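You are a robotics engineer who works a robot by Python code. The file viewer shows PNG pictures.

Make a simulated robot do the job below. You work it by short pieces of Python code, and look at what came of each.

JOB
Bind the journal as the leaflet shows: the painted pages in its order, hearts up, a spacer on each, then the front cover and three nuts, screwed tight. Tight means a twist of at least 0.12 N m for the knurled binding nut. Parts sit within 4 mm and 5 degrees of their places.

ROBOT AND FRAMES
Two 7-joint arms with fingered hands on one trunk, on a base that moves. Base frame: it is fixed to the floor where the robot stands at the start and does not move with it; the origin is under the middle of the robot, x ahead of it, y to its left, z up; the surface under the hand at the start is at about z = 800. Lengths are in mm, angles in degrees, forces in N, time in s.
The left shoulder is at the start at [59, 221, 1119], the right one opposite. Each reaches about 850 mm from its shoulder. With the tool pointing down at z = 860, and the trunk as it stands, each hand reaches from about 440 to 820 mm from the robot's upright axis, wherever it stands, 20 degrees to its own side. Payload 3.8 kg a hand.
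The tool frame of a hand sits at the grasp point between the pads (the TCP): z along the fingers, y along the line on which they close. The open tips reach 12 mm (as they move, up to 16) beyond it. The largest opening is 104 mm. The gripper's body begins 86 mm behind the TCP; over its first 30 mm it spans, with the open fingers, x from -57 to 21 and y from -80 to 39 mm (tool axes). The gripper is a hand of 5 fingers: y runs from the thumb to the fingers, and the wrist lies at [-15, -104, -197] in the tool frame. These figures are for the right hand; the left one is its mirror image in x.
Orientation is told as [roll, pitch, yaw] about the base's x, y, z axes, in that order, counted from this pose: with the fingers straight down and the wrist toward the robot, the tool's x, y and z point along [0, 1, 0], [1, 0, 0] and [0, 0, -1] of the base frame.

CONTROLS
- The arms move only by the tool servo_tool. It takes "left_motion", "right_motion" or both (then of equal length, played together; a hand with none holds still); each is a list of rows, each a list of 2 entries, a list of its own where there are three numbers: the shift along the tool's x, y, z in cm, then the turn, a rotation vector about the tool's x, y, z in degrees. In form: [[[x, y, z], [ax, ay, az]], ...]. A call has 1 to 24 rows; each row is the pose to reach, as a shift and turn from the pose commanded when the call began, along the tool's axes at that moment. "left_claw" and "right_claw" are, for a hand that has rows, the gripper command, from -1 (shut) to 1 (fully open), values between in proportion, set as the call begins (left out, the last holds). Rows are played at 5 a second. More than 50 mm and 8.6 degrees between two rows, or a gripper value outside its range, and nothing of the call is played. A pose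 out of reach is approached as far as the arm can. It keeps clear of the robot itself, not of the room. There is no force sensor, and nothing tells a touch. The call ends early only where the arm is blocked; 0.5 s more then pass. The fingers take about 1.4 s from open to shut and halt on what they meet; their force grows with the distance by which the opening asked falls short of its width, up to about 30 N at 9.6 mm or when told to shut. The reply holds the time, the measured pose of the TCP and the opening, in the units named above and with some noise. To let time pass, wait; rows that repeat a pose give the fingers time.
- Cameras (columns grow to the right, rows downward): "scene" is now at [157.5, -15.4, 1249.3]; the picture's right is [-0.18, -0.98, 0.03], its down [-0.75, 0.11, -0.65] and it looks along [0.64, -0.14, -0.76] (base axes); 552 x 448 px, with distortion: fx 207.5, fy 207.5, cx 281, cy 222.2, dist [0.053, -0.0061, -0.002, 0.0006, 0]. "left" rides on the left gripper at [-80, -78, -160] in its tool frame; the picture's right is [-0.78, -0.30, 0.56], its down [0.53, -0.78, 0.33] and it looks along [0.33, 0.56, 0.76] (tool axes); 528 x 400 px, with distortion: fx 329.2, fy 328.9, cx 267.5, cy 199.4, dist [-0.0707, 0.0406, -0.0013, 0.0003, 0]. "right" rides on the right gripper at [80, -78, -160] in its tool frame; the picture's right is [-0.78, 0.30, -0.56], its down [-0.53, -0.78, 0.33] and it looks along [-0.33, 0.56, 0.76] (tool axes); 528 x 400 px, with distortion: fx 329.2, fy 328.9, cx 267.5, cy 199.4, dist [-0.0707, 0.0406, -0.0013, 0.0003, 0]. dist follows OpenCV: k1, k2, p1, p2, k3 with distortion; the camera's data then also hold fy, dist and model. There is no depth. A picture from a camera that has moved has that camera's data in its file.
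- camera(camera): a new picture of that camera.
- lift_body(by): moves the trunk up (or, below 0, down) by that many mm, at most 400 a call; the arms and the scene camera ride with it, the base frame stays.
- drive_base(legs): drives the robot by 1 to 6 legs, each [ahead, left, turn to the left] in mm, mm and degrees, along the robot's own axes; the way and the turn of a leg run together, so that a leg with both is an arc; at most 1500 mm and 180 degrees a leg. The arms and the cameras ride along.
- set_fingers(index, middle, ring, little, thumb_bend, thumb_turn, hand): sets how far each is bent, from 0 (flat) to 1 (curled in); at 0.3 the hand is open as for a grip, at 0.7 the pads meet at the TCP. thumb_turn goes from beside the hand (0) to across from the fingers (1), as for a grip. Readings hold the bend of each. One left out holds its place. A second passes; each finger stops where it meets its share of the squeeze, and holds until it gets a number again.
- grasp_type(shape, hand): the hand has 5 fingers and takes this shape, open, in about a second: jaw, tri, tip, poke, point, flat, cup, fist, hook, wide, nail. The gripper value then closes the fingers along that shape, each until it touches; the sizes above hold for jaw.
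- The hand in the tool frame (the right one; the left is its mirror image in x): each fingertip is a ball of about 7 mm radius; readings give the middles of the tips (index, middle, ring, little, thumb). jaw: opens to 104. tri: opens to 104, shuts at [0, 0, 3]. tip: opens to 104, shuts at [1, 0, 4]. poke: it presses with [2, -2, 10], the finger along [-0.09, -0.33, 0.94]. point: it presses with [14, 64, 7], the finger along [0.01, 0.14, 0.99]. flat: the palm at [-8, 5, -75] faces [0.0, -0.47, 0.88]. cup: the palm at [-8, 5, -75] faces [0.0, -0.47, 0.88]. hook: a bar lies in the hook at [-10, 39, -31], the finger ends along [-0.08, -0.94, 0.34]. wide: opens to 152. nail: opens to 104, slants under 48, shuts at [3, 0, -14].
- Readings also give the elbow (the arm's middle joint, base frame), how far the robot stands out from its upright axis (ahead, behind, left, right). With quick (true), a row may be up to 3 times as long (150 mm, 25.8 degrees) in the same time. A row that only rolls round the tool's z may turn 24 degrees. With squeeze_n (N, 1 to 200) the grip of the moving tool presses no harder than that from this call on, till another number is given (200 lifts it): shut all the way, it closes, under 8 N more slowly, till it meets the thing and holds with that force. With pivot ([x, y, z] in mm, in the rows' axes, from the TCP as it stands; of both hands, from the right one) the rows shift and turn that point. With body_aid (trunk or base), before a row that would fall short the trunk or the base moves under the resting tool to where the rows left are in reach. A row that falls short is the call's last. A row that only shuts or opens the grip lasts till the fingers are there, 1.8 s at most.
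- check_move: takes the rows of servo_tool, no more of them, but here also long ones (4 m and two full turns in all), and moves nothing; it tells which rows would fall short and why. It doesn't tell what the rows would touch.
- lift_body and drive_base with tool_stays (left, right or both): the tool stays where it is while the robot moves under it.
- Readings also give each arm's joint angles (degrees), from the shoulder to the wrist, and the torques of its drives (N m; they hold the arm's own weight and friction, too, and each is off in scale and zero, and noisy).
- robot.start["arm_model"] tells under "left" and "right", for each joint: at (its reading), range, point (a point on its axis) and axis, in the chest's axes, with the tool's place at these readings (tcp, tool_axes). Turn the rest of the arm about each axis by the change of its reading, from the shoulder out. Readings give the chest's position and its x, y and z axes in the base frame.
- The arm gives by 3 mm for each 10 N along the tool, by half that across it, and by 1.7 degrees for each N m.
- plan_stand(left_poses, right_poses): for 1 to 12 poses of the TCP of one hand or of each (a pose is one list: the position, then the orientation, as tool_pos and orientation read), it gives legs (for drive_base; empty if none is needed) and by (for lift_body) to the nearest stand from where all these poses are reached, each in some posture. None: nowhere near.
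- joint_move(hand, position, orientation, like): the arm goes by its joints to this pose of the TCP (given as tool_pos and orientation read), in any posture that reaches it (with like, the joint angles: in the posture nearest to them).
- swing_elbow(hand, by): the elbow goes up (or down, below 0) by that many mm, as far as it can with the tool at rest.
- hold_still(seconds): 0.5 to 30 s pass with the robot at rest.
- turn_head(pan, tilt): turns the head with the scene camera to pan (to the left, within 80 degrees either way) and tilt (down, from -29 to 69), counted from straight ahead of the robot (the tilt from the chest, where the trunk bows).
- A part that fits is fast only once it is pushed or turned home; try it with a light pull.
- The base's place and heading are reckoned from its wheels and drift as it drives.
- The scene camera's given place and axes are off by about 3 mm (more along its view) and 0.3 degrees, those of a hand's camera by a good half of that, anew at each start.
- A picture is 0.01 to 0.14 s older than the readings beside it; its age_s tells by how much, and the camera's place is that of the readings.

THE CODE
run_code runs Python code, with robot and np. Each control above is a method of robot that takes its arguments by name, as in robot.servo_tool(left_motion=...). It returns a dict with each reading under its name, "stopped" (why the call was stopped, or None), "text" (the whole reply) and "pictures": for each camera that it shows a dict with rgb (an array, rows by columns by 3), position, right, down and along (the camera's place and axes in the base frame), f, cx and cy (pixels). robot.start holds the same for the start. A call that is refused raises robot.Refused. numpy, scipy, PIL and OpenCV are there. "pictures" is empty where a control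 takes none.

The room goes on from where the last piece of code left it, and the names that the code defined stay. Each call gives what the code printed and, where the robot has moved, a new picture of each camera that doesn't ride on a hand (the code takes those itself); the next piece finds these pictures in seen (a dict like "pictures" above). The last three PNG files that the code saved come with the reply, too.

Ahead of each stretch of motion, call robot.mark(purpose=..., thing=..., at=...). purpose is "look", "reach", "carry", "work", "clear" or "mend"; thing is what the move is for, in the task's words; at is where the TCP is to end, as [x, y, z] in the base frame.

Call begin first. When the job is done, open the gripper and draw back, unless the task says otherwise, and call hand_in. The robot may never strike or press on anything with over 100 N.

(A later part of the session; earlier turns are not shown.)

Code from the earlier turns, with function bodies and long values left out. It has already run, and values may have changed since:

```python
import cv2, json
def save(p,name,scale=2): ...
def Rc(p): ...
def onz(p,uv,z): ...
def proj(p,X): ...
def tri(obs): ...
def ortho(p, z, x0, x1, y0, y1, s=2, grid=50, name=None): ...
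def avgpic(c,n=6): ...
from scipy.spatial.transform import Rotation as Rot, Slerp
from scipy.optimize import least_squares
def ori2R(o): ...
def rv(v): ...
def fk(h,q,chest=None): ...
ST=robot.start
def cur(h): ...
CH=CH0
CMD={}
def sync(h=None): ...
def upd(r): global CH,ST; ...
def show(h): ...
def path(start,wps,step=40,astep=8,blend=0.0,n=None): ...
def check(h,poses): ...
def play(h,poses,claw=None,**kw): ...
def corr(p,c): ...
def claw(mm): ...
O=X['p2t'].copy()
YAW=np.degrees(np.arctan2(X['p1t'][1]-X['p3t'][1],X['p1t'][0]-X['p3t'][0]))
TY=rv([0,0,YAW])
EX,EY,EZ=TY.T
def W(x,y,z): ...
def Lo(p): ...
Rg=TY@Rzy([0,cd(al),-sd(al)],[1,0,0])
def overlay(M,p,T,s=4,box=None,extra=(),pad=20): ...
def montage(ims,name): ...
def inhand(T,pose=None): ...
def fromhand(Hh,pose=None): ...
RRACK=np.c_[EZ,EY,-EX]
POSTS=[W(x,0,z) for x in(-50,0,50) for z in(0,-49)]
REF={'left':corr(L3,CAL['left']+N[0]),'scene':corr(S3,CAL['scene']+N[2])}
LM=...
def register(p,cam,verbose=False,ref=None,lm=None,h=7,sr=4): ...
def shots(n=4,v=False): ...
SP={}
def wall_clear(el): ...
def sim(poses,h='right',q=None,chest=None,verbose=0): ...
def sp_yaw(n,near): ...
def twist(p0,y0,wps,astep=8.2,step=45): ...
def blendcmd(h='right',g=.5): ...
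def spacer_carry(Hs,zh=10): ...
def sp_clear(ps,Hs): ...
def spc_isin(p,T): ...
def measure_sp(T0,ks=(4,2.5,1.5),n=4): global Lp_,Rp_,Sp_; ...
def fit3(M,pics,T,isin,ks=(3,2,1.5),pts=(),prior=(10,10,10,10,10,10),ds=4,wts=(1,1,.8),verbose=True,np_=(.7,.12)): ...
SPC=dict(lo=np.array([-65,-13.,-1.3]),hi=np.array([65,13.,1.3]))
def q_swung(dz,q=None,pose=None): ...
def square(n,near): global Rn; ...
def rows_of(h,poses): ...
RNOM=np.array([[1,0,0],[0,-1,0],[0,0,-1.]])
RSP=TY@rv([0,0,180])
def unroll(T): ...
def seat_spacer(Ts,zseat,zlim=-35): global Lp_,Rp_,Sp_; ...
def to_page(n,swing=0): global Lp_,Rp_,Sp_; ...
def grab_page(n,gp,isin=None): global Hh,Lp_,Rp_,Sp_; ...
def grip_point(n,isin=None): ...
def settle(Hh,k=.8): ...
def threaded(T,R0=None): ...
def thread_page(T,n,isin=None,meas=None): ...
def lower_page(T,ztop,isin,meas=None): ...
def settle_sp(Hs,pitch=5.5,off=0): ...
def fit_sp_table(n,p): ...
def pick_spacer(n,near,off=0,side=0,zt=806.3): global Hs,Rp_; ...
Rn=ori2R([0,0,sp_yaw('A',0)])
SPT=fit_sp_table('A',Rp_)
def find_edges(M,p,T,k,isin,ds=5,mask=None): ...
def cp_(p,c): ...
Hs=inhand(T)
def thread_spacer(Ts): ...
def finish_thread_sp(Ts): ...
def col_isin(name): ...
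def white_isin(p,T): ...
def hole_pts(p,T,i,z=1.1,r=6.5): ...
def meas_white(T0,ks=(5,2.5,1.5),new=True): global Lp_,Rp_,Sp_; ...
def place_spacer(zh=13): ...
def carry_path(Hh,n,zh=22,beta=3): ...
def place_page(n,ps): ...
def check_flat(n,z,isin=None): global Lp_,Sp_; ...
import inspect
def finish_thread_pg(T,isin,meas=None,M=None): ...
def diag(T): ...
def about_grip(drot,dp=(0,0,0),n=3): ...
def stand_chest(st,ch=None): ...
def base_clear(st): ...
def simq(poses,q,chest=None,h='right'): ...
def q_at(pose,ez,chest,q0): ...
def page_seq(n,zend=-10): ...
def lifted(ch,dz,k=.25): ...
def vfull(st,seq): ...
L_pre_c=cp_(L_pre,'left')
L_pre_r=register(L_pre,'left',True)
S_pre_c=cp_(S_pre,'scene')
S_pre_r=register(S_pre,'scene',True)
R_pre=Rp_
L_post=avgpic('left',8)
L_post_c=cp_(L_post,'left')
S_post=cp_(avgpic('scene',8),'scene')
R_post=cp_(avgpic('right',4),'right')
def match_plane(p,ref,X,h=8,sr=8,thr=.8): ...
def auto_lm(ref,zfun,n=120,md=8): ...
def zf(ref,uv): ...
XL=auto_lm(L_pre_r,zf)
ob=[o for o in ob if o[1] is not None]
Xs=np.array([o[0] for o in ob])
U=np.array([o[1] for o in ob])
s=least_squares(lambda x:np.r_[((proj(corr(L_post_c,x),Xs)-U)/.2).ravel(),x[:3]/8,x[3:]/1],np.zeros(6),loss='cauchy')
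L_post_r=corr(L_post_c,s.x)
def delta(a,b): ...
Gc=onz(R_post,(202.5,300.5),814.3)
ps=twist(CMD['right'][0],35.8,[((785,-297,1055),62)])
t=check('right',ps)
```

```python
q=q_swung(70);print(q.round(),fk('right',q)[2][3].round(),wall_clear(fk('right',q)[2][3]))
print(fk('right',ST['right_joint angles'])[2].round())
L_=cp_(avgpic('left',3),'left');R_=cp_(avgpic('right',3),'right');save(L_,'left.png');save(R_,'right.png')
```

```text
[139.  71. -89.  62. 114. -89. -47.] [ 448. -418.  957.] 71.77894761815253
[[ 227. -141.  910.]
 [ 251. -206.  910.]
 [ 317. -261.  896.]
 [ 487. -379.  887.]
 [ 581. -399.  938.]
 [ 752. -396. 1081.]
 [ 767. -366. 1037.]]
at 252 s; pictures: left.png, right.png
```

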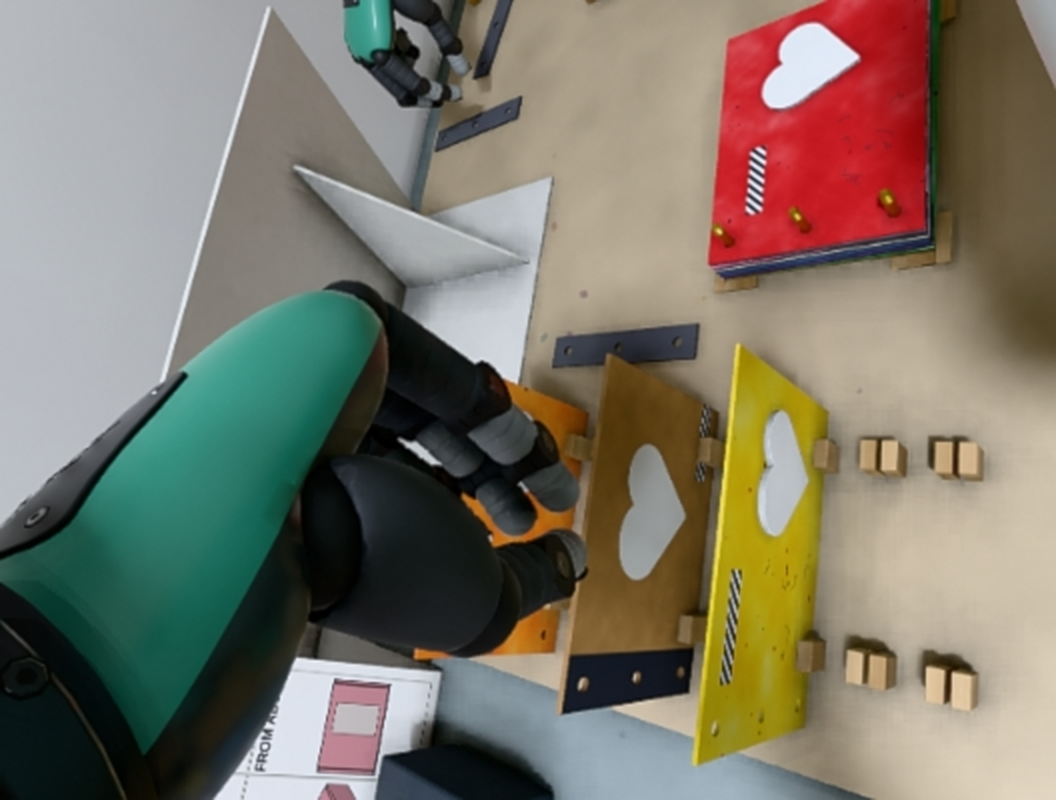

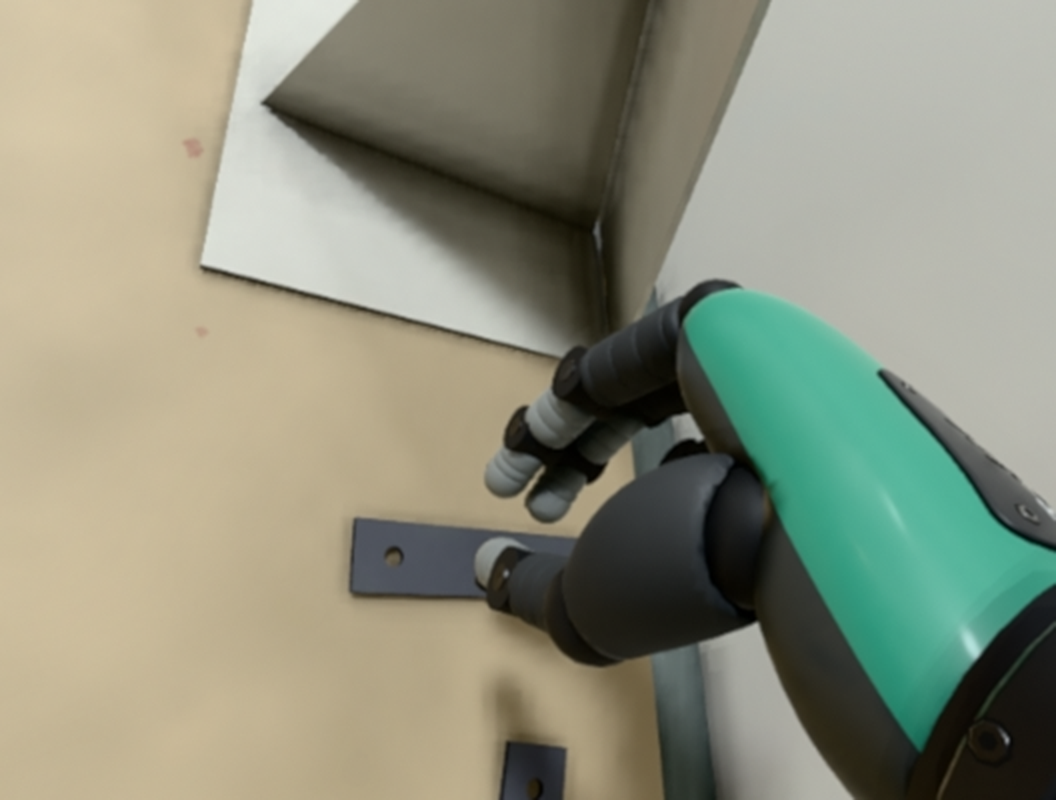

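```python
robot.mark(purpose='mend',thing='the elbow, up from the table',at=cur('right')[0].tolist())
r=upd(robot.swing_elbow(hand='right',by=70));blendcmd();show('right');print(ST['right_joint torques'],ST['chest position'],ST['trunk travel left (down, up)'])
Gp=SP['G'][0];ps=twist(CMD['right'][0],62,[(np.r_[Gp[:2]+[2,0],868],85.3)]);ps2=ps+[(np.r_[Gp[:2]+[2,0],z],ps[-1][1]) for z in (850,830,815,805)]
Q,E,t=simq(ps2,ST['right_joint angles']);print(t,Q[-1].round(),E.round(),check('right',ps2))
```

```text
right t 254.3 pos [787.6, -297.7, 880.2] ori [0.5, 0.3, 61.9] open 10.9 q [134.1, 71.3, -82.3, 61.7, 111.7, -89.6, -46.2] elbow [449.1, -419.8, 951.9]
[9.32, -2.76, 8.43, 1.15, 0.77, 0.3, 0.23] [141.1, -11.8, 928.7] [-29.0, 427.0]
wall 95 table 73 err 6.7 min|j6| 93 margin [36, 63, 64, 1, 50, 9, 77] maxdq 17 [ 127.   40.  -83.    3.  114. -105.  -95.] [[ 470. -397.  956.]
 [ 495. -360.  967.]
 [ 514. -317.  978.]
 [ 519. -309.  973.]
 [ 524. -301.  966.]
 [ 526. -296.  960.]
 [ 530. -282.  959.]] right hand would fall short: row 3, 4 (row 3: the arm is stretched; short by 6.0 mm and 3.0 degrees; another posture of the arm reaches the last pose; with body_aid the robot looks for a place from which the rows are in reach)
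at 254 s; pictures: scene
```

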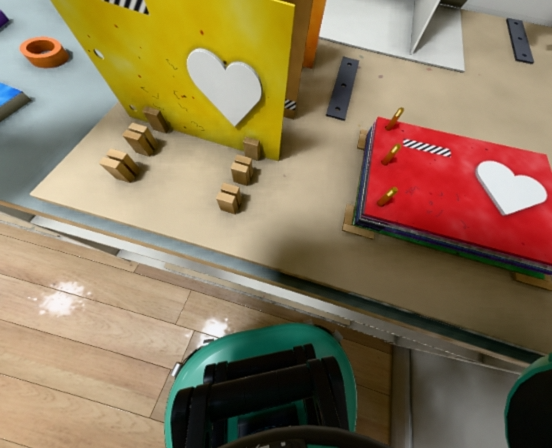

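```python
TILT=-6
def Rsp(n,near): return ori2R([0,0,sp_yaw(n,near)])@rv([0,TILT,0])
def square(n,near):
    global Rn
    SP[n]=SPT;Rn=Rsp(n,near)
Rn=Rsp('G',86);pg=SP['G'][0]+Rn@np.array([0,.8,0])
ps=path(CMD['right'],[(np.r_[pg[:2]-[6,0],838],Rn),(np.r_[pg[:2],822],Rn)],step=14,astep=5,blend=.8)+[(np.r_[pg[:2],z],Rn) for z in (819,816)]
test=ps+[(np.r_[pg[:2],z],Rn) for z in (805,830)]
Q,E,t=simq(test,ST['right_joint angles']);t2=check('right',test);print(len(ps),t,Q[:,3].round(),E[:,2].round(),t2)
if 'every' in t2:
    robot.mark(purpose='reach',thing='a spacer',at=np.r_[pg[:2],808].tolist())
    upd(robot.grasp_type(shape='nail',hand='right'))
    play('right',ps,claw=claw(35),squeeze_n=200);show('right')
    Rp_=cp_(avgpic('right',3),'right');SPT=fit_sp_table('G',Rp_);h=inhand(SPT);print('in tool',h[0],ST['right_fingertips'][0],ST['right_fingertips'][4],SPT[0])
    montage([overlay(SPC,Rp_,SPT,4,box=(120,140,380,390))],'c2.png')
```

```text
9 wall 77 table 53 err 0.0 min|j6| 90 margin [37, 77, 65, 38, 46, 20, 90] maxdq 6 [59. 56. 53. 49. 45. 42. 41. 41. 41. 43. 40.] [950. 950. 949. 949. 948. 947. 944. 943. 941. 937. 947.] every row is in reach
right t 257.4 pos [823.1, -302.9, 817.8] ori [-6.0, -0.2, 85.3] open 35.1 q [124.8, 60.8, -79.7, 41.3, 116.0, -93.9, -81.5] elbow [489.1, -376.3, 941.7]
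  n 51 mad 0.58; cam [ 0. -0. -0.  0.  0.  0.]
in tool [-1.28  2.41  5.2 ] [1.9, 25.3, -15.1] [2.2, -25.2, -14.6] [ 825.11 -300.63  812.77]
at 257 s; pictures: scene, c2.png
```

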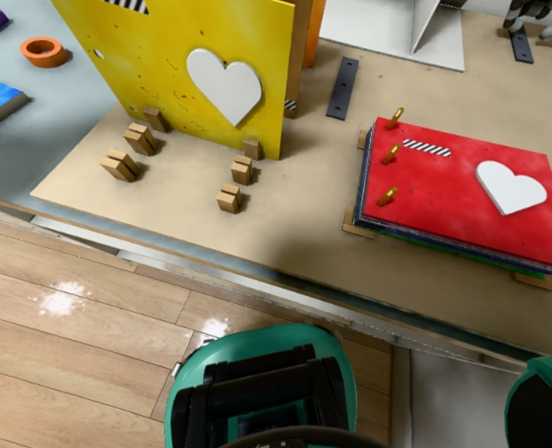

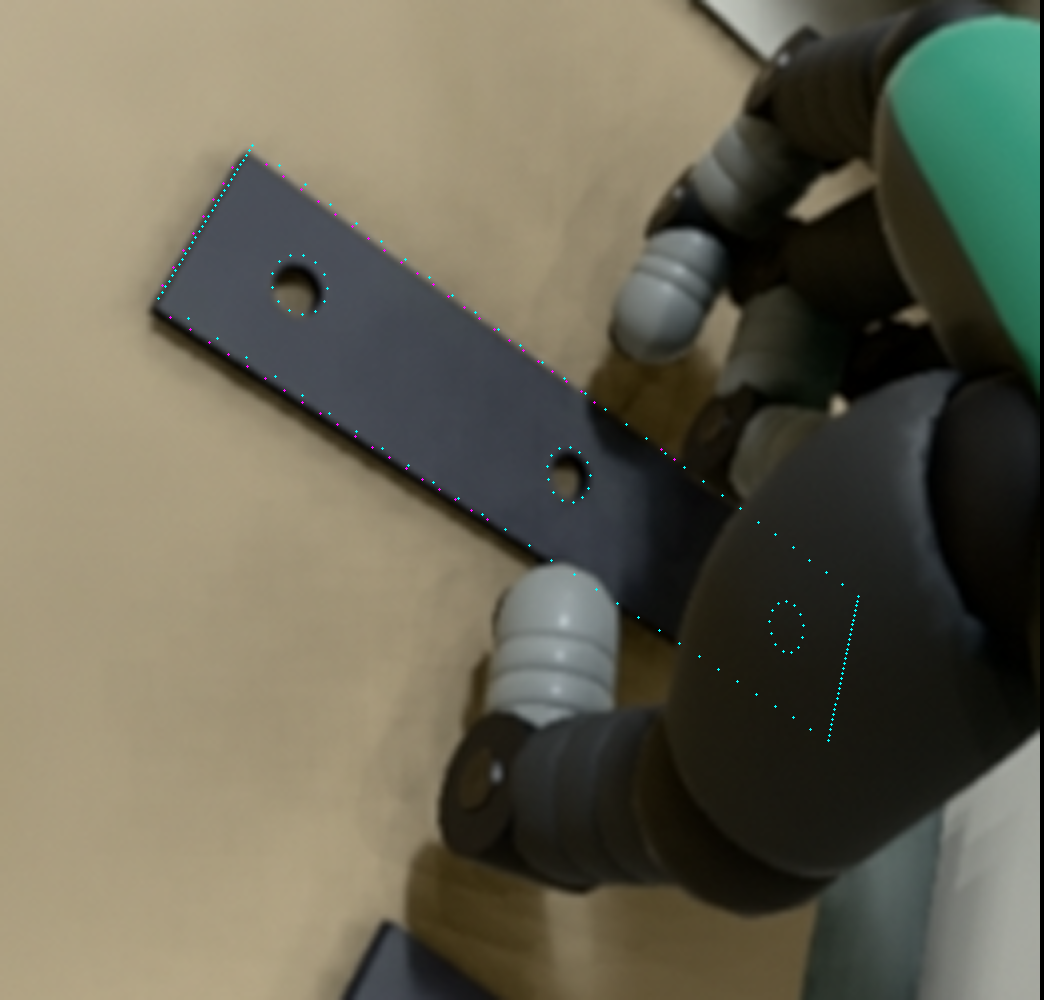

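```python
Tz=fit3(SPC,[Rp_],SPT,spc_isin,ks=(4,2,1.5),prior=(8,8,5,.01,.01,5),ds=3,np_=(.01,.001));print(Tz[0],inhand(Tz)[0])
ok=pick_spacer('G',86,off=2,zt=805.5);print(ok)
```

```text
n 52 mad 0.03; cam [ 0. -0. -0.  0.  0.  0.]
[ 826.7  -297.06  806.67] [-1.93  6.07 11.41]
zc 804.6
[ 823.6 -300.8  807.2] [8.63, -0.87, 6.02, 0.74, 0.72, 0.17, 0.09]
open 27.0 [ 823.9 -300.3  806.7] [2.0, 19.5, -14.1] [2.3, -19.5, -15.1]
right t 260.7 pos [824.7, -302.2, 828.0] ori [-6.0, -0.1, 84.1] open 19.6 q [129.9, 60.3, -85.9, 40.4, 118.8, -93.7, -80.5] elbow [488.6, -372.2, 948.3]
  n 50 mad 0.15; cam [ 0. -0. -0.  0.  0.  0.]
held [-0.96  2.09 -2.85] [ 1.97  0.25 -0.58]
True
at 261 s; pictures: scene, c2.png
```

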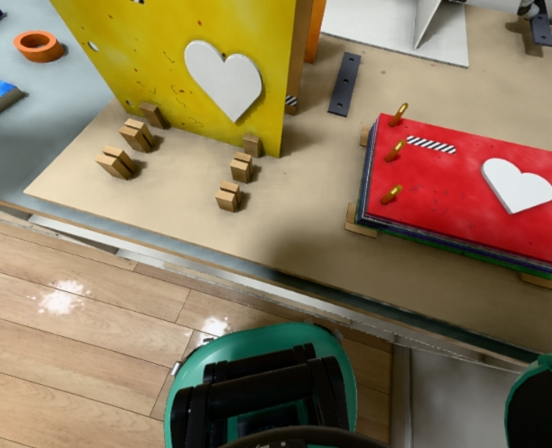

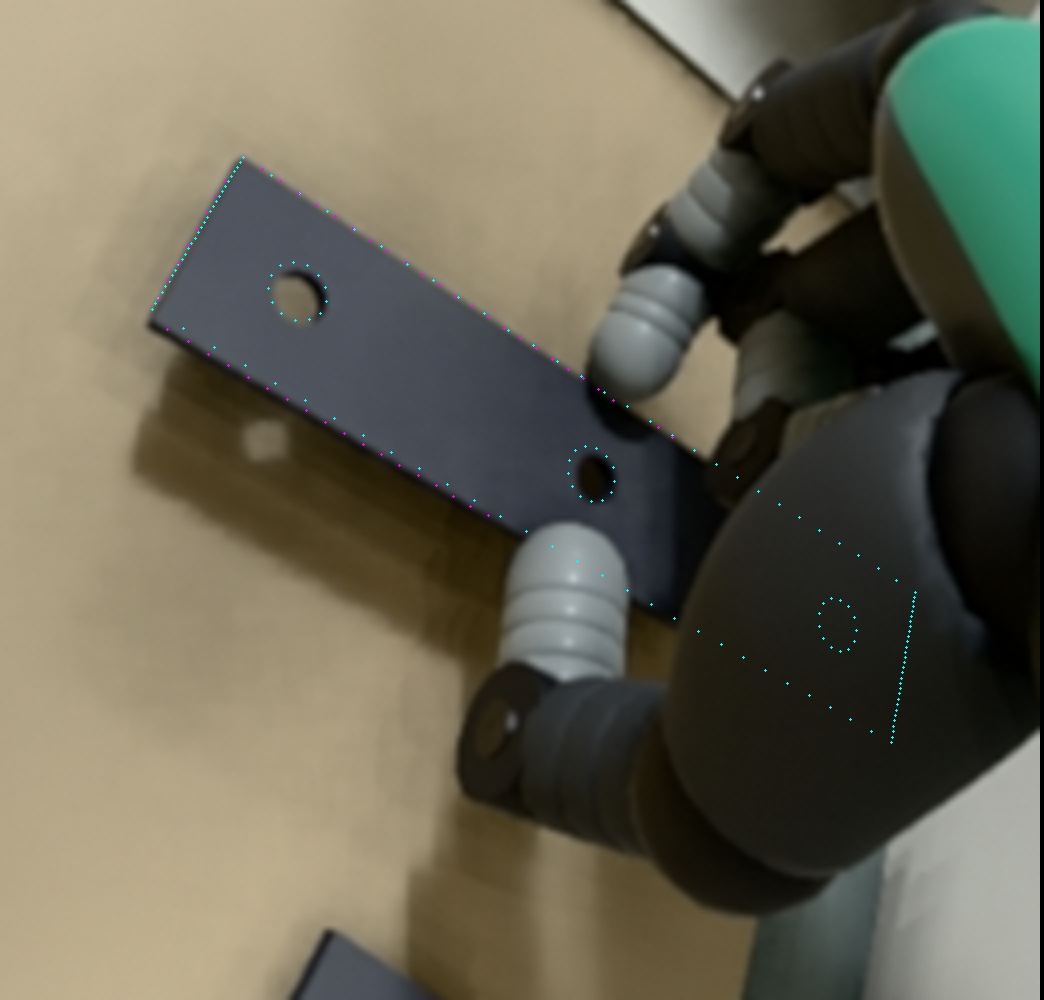

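```python
CH_LOW=CH;CH_MID=(np.array([65.4,-39.3,1124.1]),np.array([[0.9241, 0.34, -0.1745], [-0.3453, 0.9385, -0.0003], [0.1636, 0.0605, 0.9847]]).T)
def ch_int(f,a=None,b=None):
    a=a or CH_MID;b=b or CH_LOW;v=Rot.from_matrix(b[1]@a[1].T).as_rotvec();return a[0]+(b[0]-a[0])*f,Rot.from_rotvec(v*f).as_matrix()@a[1]
q=np.array([103.1, 51.9, -56.4, 35.8, 93.2, -92.4, -56.0])
for f in np.linspace(0,1,9)[1:]:
    Q,E,t=simq([(np.array([784+3*f,-297.5,1054.7-172*f]),ori2R([0,0,62]))],q,ch_int(f));q=Q[-1]
print('replay',q.round(),E[-1].round())
for A in [(700,-265,900),(720,-280,890)]:
    ps=path(CMD['right'],[(np.array([800,-298,865.]),Rn),(np.array(A,float),ori2R([0,0,85]))],step=30,blend=.8);Q,E,t=simq(ps,ST['right_joint angles']);print(A,len(ps),t,E[-1].round());q=Q[-1]
    for f in (.8,.6,.4,.2,0,-.2,-.4,-.6):
        Q,E,t=simq([ps[-1]],q,ch_int(f));q=Q[-1];print('   ',f,q.round(),E[-1].round(),t[:32])
```

```text
replay [112.  68. -48.  62.  98. -97. -44.] [ 465. -408.  917.]
(700, -265, 900) 6 wall 46 table 60 err 0.0 min|j6| 94 margin [31, 69, 61, 45, 42, 16, 96] maxdq 7 [ 424. -442.  943.]
    0.8 [132.  79. -87.  79. 123. -93. -57.] [ 409. -449.  978.] wall 38 table 94 err 0.0 min|j6|
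    0.6 [126.  79. -91.  79. 123. -87. -61.] [ 398. -452. 1014.] wall 34 table 131 err 0.0 min|j6
    0.4 [120.  77. -95.  77. 125. -82. -65.] [ 390. -452. 1052.] wall 33 table 168 err 0.0 min|j6
    0.2 [113.  75. -99.  74. 127. -77. -70.] [ 386. -449. 1089.] wall 36 table 205 err 0.0 min|j6
    0 [ 106.   71. -102.   69.  130.  -72.  -75.] [ 385. -442. 1124.] wall 43 table 241 err 0.0 min|j6
    -0.2 [  98.   66. -104.   62.  134.  -69.  -80.] [ 387. -429. 1156.] wall 56 table 273 err 0.0 min|j6
    -0.4 [  90.   60. -106.   53.  139.  -67.  -86.] [ 390. -410. 1183.] wall 76 table 299 err 0.0 min|j6
    -0.6 [  80.   51. -105.   40.  144.  -67.  -93.] [ 393. -379. 1200.] wall 107 table 317 err 0.0 min|j
(720, -280, 890) 5 wall 54 table 61 err 0.0 min|j6| 94 margin [33, 71, 61, 45, 43, 16, 96] maxdq 6 [ 433. -435.  945.]
    0.8 [131.  77. -88.  72. 122. -94. -62.] [ 419. -440.  979.] wall 47 table 96 err 0.0 min|j6|
    0.6 [124.  76. -91.  71. 124. -88. -66.] [ 410. -443. 1015.] wall 44 table 132 err 0.0 min|j6
    0.4 [118.  74. -95.  69. 125. -83. -70.] [ 403. -441. 1051.] wall 45 table 168 err 0.0 min|j6
    0.2 [111.  71. -98.  65. 128. -79. -75.] [ 400. -436. 1087.] wall 50 table 203 err 0.0 min|j6
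    0 [ 103.   67. -101.   59.  132.  -75.  -80.] [ 400. -425. 1119.] wall 61 table 236 err 0.0 min|j6
    -0.2 [  95.   61. -102.   51.  136.  -72.  -86.] [ 403. -408. 1148.] wall 78 table 264 err 0.0 min|j6
    -0.4 [  85.   53. -102.   38.  141.  -72.  -92.] [ 407. -380. 1168.] wall 107 table 284 err 0.0 min|j
    -0.6 [  74.   39. -101.   14.  146.  -77. -101.] [ 409. -321. 1173.] wall 166 table 289 err 2.7 min|j
at 261 s; pictures: none, as the robot has not moved
```

```python
robot.mark(purpose='carry',thing='a spacer',at=W(0,0,-20).tolist())
A=(708,-272,892);ps=path(CMD['right'],[(np.array([800,-298,862.]),Rn),(np.array(A,float),ori2R([0,0,85]))],step=28,blend=.8);t=check('right',ps);print(t)
if 'every' in t:
    play('right',ps);show('right')
    r=upd(robot.lift_body(by=265,tool_stays='both'));sync();print(r['text'])
```

```text
every row is in reach
right t 262.2 pos [705.4, -273.7, 892.4] ori [-0.7, 0.2, 84.7] open 19.6 q [135.1, 78.6, -79.9, 77.2, 120.6, -98.8, -55.5] elbow [425.0, -441.9, 940.4]
time: 266.8
left_tool_pos: [473.5, 147.9, 1061.1]
left_orientation: [7.1, 0.9, -59.9]
left_opening: 4.8
left_shape: jaw
left_bend: [0.68, 0.68, 0.68, 0.68, 0.68, 1.0]
left_fingertips: [[-5.9, 9.1, 4.0], [10.9, 9.9, 4.3], [27.7, 9.9, -1.3], [42.8, 12.4, -11.7], [-0.2, -10.1, 2.5]]
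left_joint angles: [67.4, 35.8, -51.3, 105.8, 80.6, -80.1, -22.6]
left_joint torques: [14.79, -0.36, 7.25, 2.28, 0.25, 0.65, 0.04]
left_elbow: [162.2, 393.2, 1123.8]
right_tool_pos: [707.3, -274.1, 891.9]
right_orientation: [0.0, 0.3, 85.0]
right_opening: 20.0
right_shape: nail
right_bend: [0.72, 0.99, 1.0, 1.0, 0.5, 1.0]
right_fingertips: [[2.8, 17.2, -14.0], [-8.9, -2.6, -57.1], [-24.9, -5.0, -64.2], [-37.1, -5.7, -68.3], [1.9, -19.7, -13.7]]
right_joint angles: [85.6, 57.3, -103.2, 47.1, 139.7, -67.5, -90.3]
right_joint torques: [11.07, 3.29, 7.16, -1.18, 0.96, -0.03, 0.23]
right_elbow: [397.6, -401.5, 1184.2]
trunk travel left (down, up): [-294.0, 162.0]
robot x, y, heading: [46.6, -44.7, 20.1]
stands out: [609.0, 382.0, 450.0, 603.0]
chest position: [38.3, -50.2, 1221.7]
chest axes: [[0.9361, 0.3442, -0.0721], [-0.345, 0.9386, 0.0001], [0.0677, 0.0248, 0.9974]]
head pan, tilt: [-10.4, 39.4]
at 267 s; pictures: scene
```

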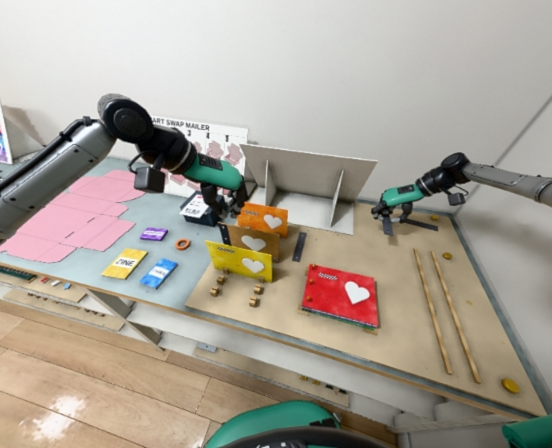

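```python
L_new=cp_(avgpic('left',10),'left');S_new=cp_(avgpic('scene',10),'scene')
def reg2(p,ref,XL,sr=10,pri=(8,1),h=8):
    for sr_ in (sr,4):
        ob=[(X,match_plane(p,ref,X,sr=sr_,h=h)) for X in XL];ob=[o for o in ob if o[1] is not None]
        Xs=np.array([o[0] for o in ob]);U=np.array([o[1] for o in ob])
        s=least_squares(lambda x:np.r_[((proj(corr(p,x),Xs)-U)/.2).ravel(),x[:3]/pri[0],x[3:]/pri[1]],np.zeros(6),loss='cauchy');p=corr(p,s.x)
    print(len(XL),len(ob),'res',np.median(abs(s.fun[:-6]))*.2);return p
L_new_r=reg2(L_new,L_pre_r,XL)
XS=auto_lm(S_pre_r,zf,md=5)+[onz(REF['scene'],uv,z_) for uv,z_ in LM['scene'] if z_<830]
S_new_r=reg2(S_new,S_pre_r,XS,sr=6,h=6)
print(delta(L_new,L_new_r),delta(S_new,S_new_r))
for X in (O,W(50,0,0),W(-50,0,0),W(200,-300,-50)): print(onz(L_new,proj(L_new_r,X),X[2])-X,onz(S_new,proj(S_new_r,X),X[2])-X,'pre',onz(L_pre_c,proj(L_pre_r,X),X[2])-X,onz(S_pre_c,proj(S_pre_r,X),X[2])-X)
montage([ortho(S_pre_r,818,290,900,-560,-150,1.5),ortho(S_new_r,818,290,900,-560,-150,1.5)],'c1.png')
```

```text
90 75 res 0.08782328326003608
64 55 res 0.2263518808299665
(array([ 2.72, -1.65, -0.71]), array([ 0.05, -0.02, -0.49])) (array([ 0.2 , -2.65,  1.41]), array([ 0.41,  0.08, -0.55]))
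[ 0.74 -1.83  0.  ] [-0.37 -2.18  0.  ] pre [0.97 1.09 0.  ] [ 0.06 -0.    0.  ]
[ 0.59 -2.26  0.  ] [-0.4  -2.66  0.  ] pre [0.82 1.07 0.  ] [ 0.04  0.   -0.  ]
[ 0.89 -1.4   0.  ] [-0.36 -1.7   0.  ] pre [1.12 1.11 0.  ] [ 0.08 -0.    0.  ]
[-2.4  -2.43  0.  ] [-5.49 -2.37  0.  ] pre [0.04 2.57 0.  ] [-0.27  0.21  0.  ]
at 267 s; pictures: c1.png
```

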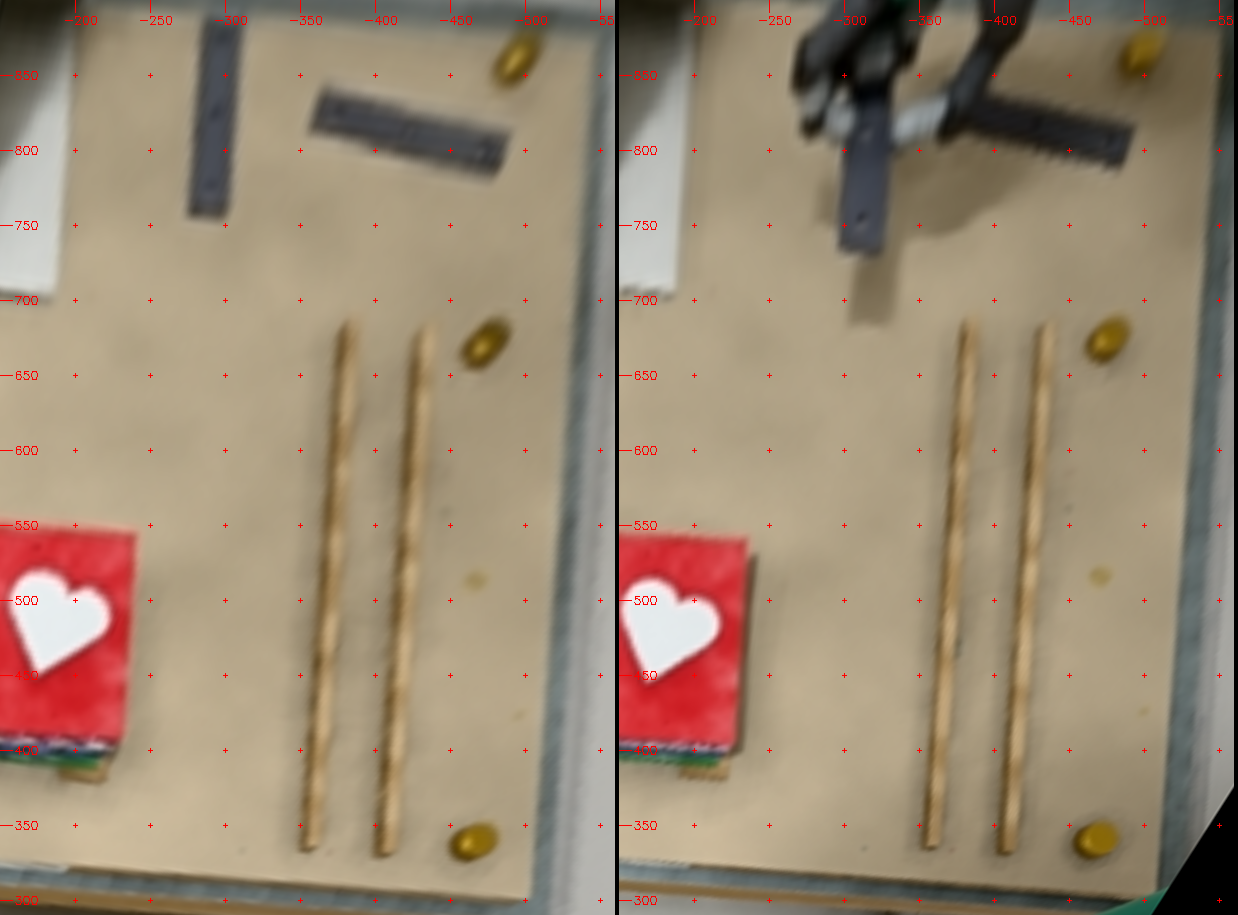

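```python
near_=[X for X in XS if np.linalg.norm(Lo(X)[:2]-[0,-60])<150]
ob=[(X,match_plane(S_new_r,S_pre_r,X,sr=3,h=6)) for X in near_];ob=[o for o in ob if o[1] is not None]
for X,u in ob: print(Lo(X).round(),(u-proj(S_new_r,X)).round(2),end=' | ')
Xs=np.array([o[0] for o in ob]);U=np.array([o[1] for o in ob])
s=least_squares(lambda x:np.r_[((proj(corr(S_new_r,x),Xs)-U)/.2).ravel(),x[:3]/.7,x[3:]/.1],np.zeros(6),loss='cauchy');S_new_r2=corr(S_new_r,s.x);print('\n',s.x)
def apply_frame(dyaw,dO):
    global O,TY,YAW,EX,EY,POSTS,RSP,RRACK,Rg
    M=rv([0,0,dyaw]);O0=O.copy();mv=lambda X:(np.array(X)-O0)@M.T+O0+np.array(dO)
    O=mv(O0);TY=M@TY;YAW+=dyaw;EX=M@EX;EY=M@EY;POSTS=[mv(X) for X in POSTS];RSP=M@RSP;RRACK=M@RRACK;Rg=M@Rg
    def mc(p):
        q=dict(p);q.pop('_raw',None);q.pop('_e',None);q['position']=mv(p['position'])
        for k in('right','down','along'): q[k]=M@np.array(p[k])
        return q
    return mv,mc,M
LM3={c_:[onz(REF[c_],uv,z_) for uv,z_ in LM[c_]] for c_ in LM}
mv,mc,M_=apply_frame(-.5,[-.35,-2.5,0])
for k in 'BH': SP[k]=(mv(SP[k][0]),M_@SP[k][1])
OLDREF=REF;REF={'left':mc(L_new_r),'scene':mc(S_new_r2)}
def mklm(ref,extra,n=40):
    out=[]
    for X in auto_lm(ref,zf_static,md=8)[:n]+extra:
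        u=proj(ref,X)
        if 14<u[0]<ref['rgb'].shape[1]-14 and 14<u[1]<ref['rgb'].shape[0]-14: out.append(((float(round(u[0])),float(round(u[1]))),X[2]))
    return out
def zf_static(ref,uv):
    X=onz(ref,uv,814);l=Lo(X)
    if -150<l[0]<430 and -480<l[1]<85 and not(-62<l[0]<110 and -200<l[1]<35) and not (70<l[0]<230 and l[1]>30): return X
    X=onz(ref,uv,824);l=Lo(X)
    if -110<l[0]<-30 and 110<l[1]<290: return X
LM={'left':mklm(REF['left'],[mv(X) for X in LM3['left']]),'scene':mklm(REF['scene'],[mv(X) for X in LM3['scene']])}
print(O,YAW,len(LM['left']),len(LM['scene']),delta(L_new,REF['left']),delta(S_new,REF['scene']))
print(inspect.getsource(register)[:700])
Rp_,Lp_,Sp_=shots(4,True)
ims=[]
for p in (Lp_,Sp_):
    im=np.ascontiguousarray(cv2.resize(p['rgb'],None,fx=2,fy=2))
    for uv,z_ in LM[p['cam']]: cv2.circle(im,(int(uv[0]*2),int(uv[1]*2)),5,(255,0,0),1)
    ims.append(im)
montage(ims,'c1.png')
```

```text
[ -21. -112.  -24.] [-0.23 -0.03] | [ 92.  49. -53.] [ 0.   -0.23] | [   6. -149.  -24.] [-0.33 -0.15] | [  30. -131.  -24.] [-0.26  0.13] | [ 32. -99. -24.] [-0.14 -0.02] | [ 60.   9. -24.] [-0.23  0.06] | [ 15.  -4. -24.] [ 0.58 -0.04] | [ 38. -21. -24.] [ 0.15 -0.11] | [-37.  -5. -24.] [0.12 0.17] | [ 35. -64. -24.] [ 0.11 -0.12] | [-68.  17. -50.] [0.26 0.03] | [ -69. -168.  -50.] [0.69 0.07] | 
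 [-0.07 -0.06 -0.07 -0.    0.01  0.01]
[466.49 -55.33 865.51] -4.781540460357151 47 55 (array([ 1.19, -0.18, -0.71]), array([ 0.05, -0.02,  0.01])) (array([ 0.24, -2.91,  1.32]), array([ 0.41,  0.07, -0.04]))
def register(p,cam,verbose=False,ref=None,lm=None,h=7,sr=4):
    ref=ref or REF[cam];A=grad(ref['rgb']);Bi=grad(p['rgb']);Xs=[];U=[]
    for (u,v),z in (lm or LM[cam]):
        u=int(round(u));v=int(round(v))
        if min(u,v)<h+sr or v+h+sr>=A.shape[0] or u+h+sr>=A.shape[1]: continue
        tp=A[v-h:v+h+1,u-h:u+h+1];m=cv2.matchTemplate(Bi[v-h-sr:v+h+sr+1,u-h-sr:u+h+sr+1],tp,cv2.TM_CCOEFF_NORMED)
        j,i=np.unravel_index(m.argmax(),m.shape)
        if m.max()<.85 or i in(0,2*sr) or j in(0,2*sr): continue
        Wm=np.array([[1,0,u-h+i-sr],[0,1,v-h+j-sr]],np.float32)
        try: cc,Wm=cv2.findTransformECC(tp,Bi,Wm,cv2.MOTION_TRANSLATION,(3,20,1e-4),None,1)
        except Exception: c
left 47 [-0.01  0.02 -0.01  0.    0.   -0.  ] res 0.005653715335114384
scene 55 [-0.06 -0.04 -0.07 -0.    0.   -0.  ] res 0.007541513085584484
at 267 s; pictures: none, as the robot has not moved
```

```python
TILT=0
Rp_=cp_(avgpic('right',3),'right');Tq=fit3(SPC,[Rp_],fromhand(Hs),spc_isin,ks=(5,2.5,1.5),prior=(4,3,1.5,1,5,3),ds=3,np_=(.01,.001));Hs=inhand(Tq);print(Hs[0],np.degrees(Rot.from_matrix(RNOM.T@Hs[1]).as_rotvec()))
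ps=spacer_carry(Hs,zh=13);Q,E,t=simq(ps,ST['right_joint angles']);t2=check('right',ps);print(len(ps),sp_clear(ps,Hs),t,Q[-1].round(),E[-1].round(),t2)
if 'every' in t2 and min(wall_clear(e) for e in E)>20:
    play('right',ps);show('right');blendcmd()
    Ts=measure_sp(fromhand(Hs),ks=(8,4,2,1.5))
```

```text
n 47 mad 0.1; cam [-0.  0.  0. -0. -0. -0.]
[ 0.23 -1.5  -5.58] [ 0.46 -1.69  1.66]
8 12.999999999999886 wall 19 table 311 err 0.0 min|j6| 28 margin [74, 73, 27, 23, 28, 56, 89] maxdq 15 [  96.   68. -120.  121.   81.  -29.  -12.] [ 368. -443. 1209.] every row is in reach
at 267 s; pictures: scene
```

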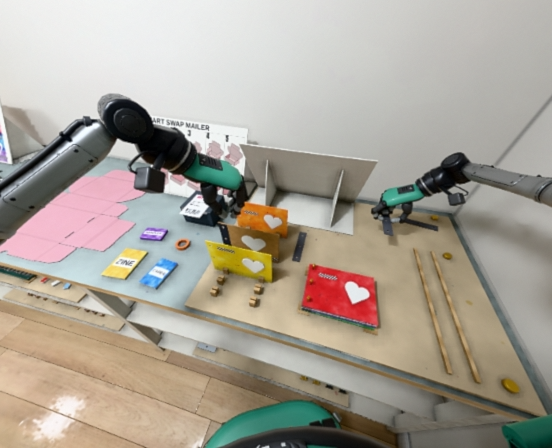

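```python
P_SP=(W(-1,2,30),ori2R([0,0,85.5]))
for dz in (-40,-60,-80,-100,-120):
    q=q_swung(dz);Q,E,t=simq(ps+[P_SP],q);print(dz,'carry',t,E[-1].round())
    for n in ('orange','yellow','cover'):
        a_,b_,c_=page_seq(n);print('     ',n,simq(a_+b_+c_,Q[-1])[2])
```

```text
-40 carry wall 12 table 263 err 0.0 min|j6| 41 margin [108, 73, 71, 22, 48, 47, 96] maxdq 12 [ 344. -456. 1153.]
      orange wall -29 table 124 err 39.1 min|j6| 1 margin [4, 0, 70, 24, 59, 48, 0] maxdq 53
      yellow wall -64 table 125 err 0.0 min|j6| 9 margin [0, 46, 73, 4, 15, 49, 36] maxdq 33
      cover wall -62 table 110 err 0.0 min|j6| 8 margin [1, 46, 74, 11, 15, 49, 58] maxdq 33
-60 carry wall 12 table 232 err 0.0 min|j6| 47 margin [104, 76, 91, 22, 58, 42, 98] maxdq 12 [ 331. -455. 1120.]
      orange wall -39 table 108 err 0.7 min|j6| 0 margin [71, 49, 93, 24, 30, 40, 87] maxdq 46
      yellow wall -63 table 132 err 0.0 min|j6| 11 margin [1, 46, 94, 4, 15, 49, 75] maxdq 20
      cover wall -61 table 103 err 0.0 min|j6| 11 margin [3, 45, 94, 11, 14, 49, 81] maxdq 19
-80 carry wall 21 table 183 err 0.0 min|j6| 57 margin [86, 76, 112, 22, 70, 35, 99] maxdq 12 [ 308. -443. 1071.]
      orange wall -28 table 83 err 0.0 min|j6| 29 margin [48, 47, 116, 24, 51, 28, 80] maxdq 11
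      yellow wall -37 table 162 err 0.0 min|j6| 27 margin [27, 32, 113, 4, 48, 30, 81] maxdq 12
      cover wall -35 table 113 err 0.0 min|j6| 28 margin [32, 39, 115, 11, 48, 30, 81] maxdq 11
-100 carry wall 69 table 114 err 0.0 min|j6| 75 margin [73, 62, 133, 22, 86, 26, 98] maxdq 12 [ 264. -393.  993.]
      orange wall 58 table 82 err 0.0 min|j6| 44 margin [68, 23, 119, 24, 82, 4, 79] maxdq 6
      yellow wall 58 table 110 err 0.0 min|j6| 42 margin [42, 9, 113, 4, 83, 4, 79] maxdq 9
      cover wall 56 table 106 err 0.0 min|j6| 45 margin [51, 15, 115, 11, 82, 4, 79] maxdq 8
-120 carry wall 174 table 75 err 0.0 min|j6| 101 margin [70, 23, 128, 22, 116, 8, 90] maxdq 12 [ 197. -234.  929.]
      orange wall 74 table 75 err 0.0 min|j6| 56 margin [70, 2, 95, 24, 87, 0, 80] maxdq 14
      yellow wall 74 table 96 err 0.0 min|j6| 46 margin [42, 2, 100, 4, 87, 0, 80] maxdq 12
      cover wall 74 table 89 err 0.0 min|j6| 51 margin [59, 2, 99, 11, 87, 0, 80] maxdq 12
at 267 s; pictures: none, as the robot has not moved
```

```python
r=upd(robot.swing_elbow(hand='right',by=-95));blendcmd();show('right')
ps=spacer_carry(Hs,zh=13);Q,E,t=simq(ps,ST['right_joint angles']);t2=check('right',ps);print(len(ps),sp_clear(ps,Hs),t,Q[-1].round(),E[-1].round(),t2)
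if 'every' in t2 and min(wall_clear(e) for e in E)>25 and ST['right_opening']>15:
    play('right',ps);show('right');blendcmd()
    Ts=measure_sp(fromhand(Hs),ks=(8,4,2,1.5))
```

```text
right t 268.9 pos [707.1, -274.1, 892.2] ori [-0.1, 0.2, 85.0] open 20.6 q [50.7, 45.0, -19.3, 47.3, 80.9, -88.2, -82.4] elbow [382.6, -369.9, 1091.6]
8 12.999999999999886 wall 44 table 138 err 0.0 min|j6| 68 margin [77, 71, 126, 23, 79, 30, 99] maxdq 12 [ 11.  48. -21. 121.  63. -68. -28.] [ 271. -422. 1019.] every row is in reach
right t 271.1 pos [466.1, -54.7, 871.7] ori [-1.6, -0.8, 83.2] open 20.6 q [9.5, 46.4, -19.8, 121.4, 62.7, -68.5, -28.6] elbow [263.6, -417.8, 1015.6]
  n 48 mad 0.14;  n 68 mad 0.3;  n 54 mad 0.12; cam [ 0.1  1.2 -0.9 -0.1  0.  -0. ]
spacer (array([ 0.34,  0.12, 13.01]), array([ 3.69,  3.57, -2.64]))
at 271 s; pictures: scene, c1.png
```

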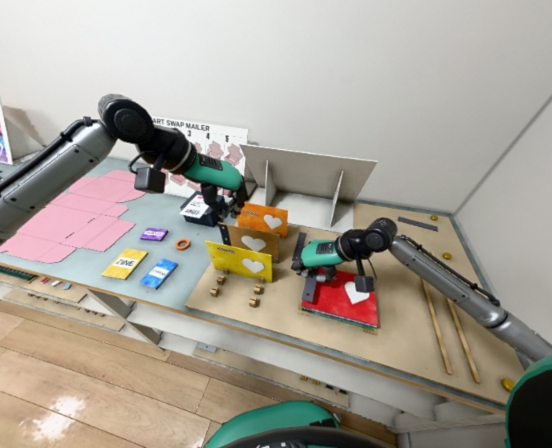

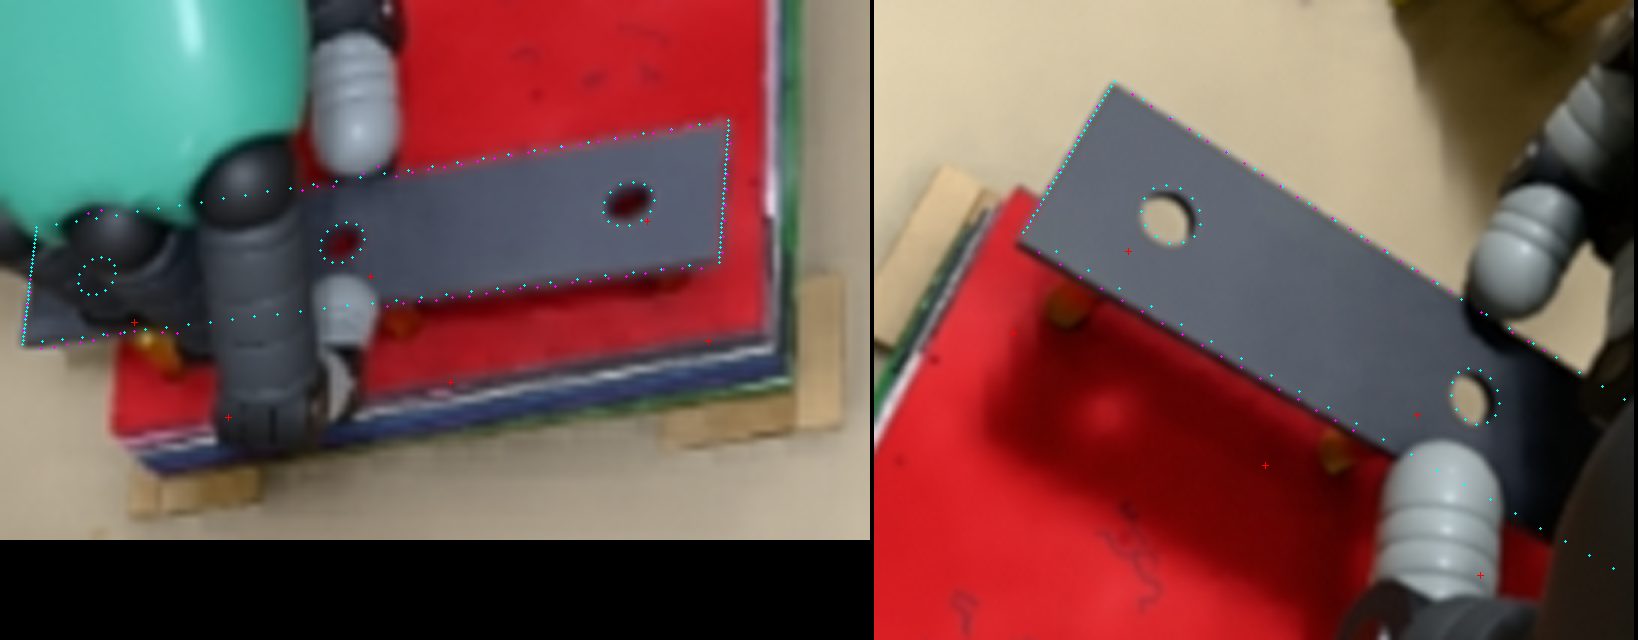

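```python
Ts,ok=thread_spacer(Ts);print(ok,ST['right_opening'])
```

```text
n 48 mad 0.15;  n 68 mad 0.27;  n 55 mad 0.22; cam [-0.   1.  -0.9 -0.1  0.  -0. ]
spacer (array([ 0.93, -0.21,  5.12]), array([4.09, 0.23, 0.32]))
  n 48 mad 0.16;  n 69 mad 0.26;  n 58 mad 0.13; cam [-1.1  0.3 -1.2 -0.  -0.1  0. ]
spacer (array([ 1.34,  0.68, -2.37]), array([ 4.43,  3.25, -0.33]))
nudge [-0.85 -0.54  0.  ]
  n 48 mad 0.11;  n 70 mad 0.27;  n 57 mad 0.16; cam [-1.3  0.8 -0.9 -0.1 -0.1  0. ]
spacer (array([ 0.96,  0.83, -3.78]), array([ 4.04,  3.69, -0.11]))
False 20.7
at 274 s; pictures: scene, c1.png
```

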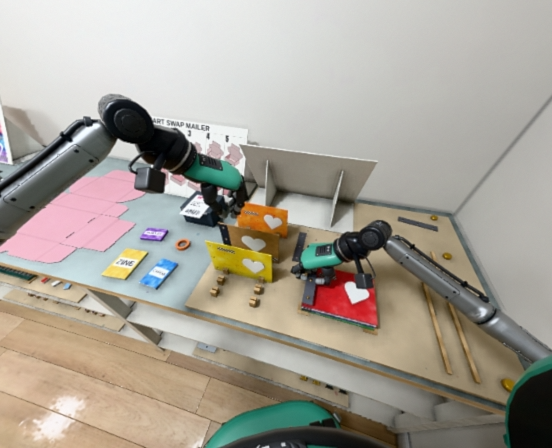

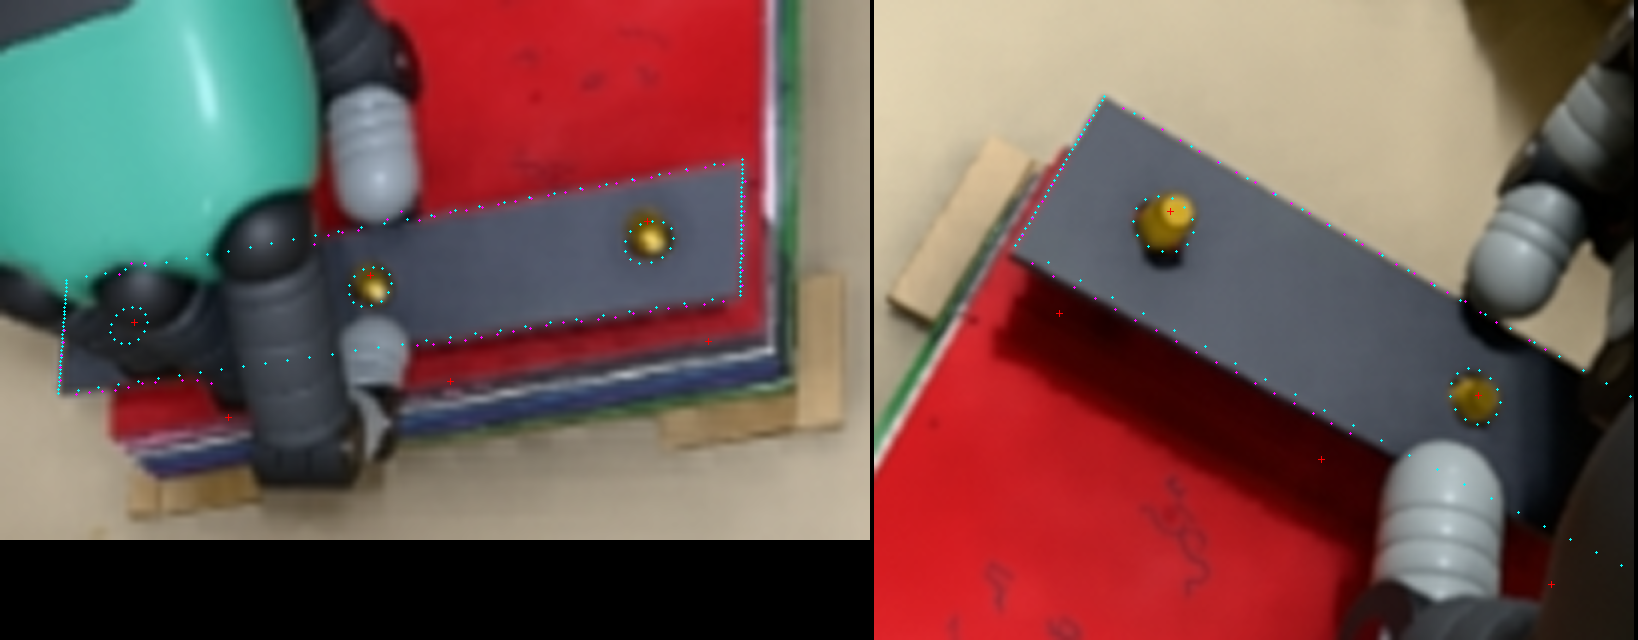

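```python
Ts=seat_spacer(Ts,-20.5)
for n in ('orange',):
    P_SP=CMD['right'];a_,b_,c_=page_seq(n)
    for dz in (0,-20,-40): print(n,dz,simq(a_+b_+c_,q_swung(dz))[2])
```

```text
cmd/meas [ -1.98  -0.05 -24.99] [ -1.05   3.06 -23.11]
right t 277.1 pos [464.7, -53.4, 896.6] ori [1.8, -0.5, 85.6] open 36.2 q [14.0, 46.9, -19.4, 120.6, 69.4, -73.7, -28.7] elbow [281.3, -416.5, 1022.4]
  n 54 mad 0.51;  n 61 mad 0.27;  n 71 mad 0.11; cam [-0.1  0.8 -1.1 -0.1 -0.  -0. ]
seated (array([ -0.63,   0.67, -21.05]), array([ 1.57,  1.12, -0.08]))
orange 0 wall 38 table 78 err 0.0 min|j6| 39 margin [64, 33, 123, 26, 75, 9, 78] maxdq 7
orange -20 wall 55 table 82 err 0.0 min|j6| 42 margin [68, 26, 120, 26, 81, 5, 79] maxdq 6
orange -40 wall 64 table 86 err 0.0 min|j6| 46 margin [69, 19, 117, 26, 84, 3, 80] maxdq 6
at 277 s; pictures: scene, c1.png
```

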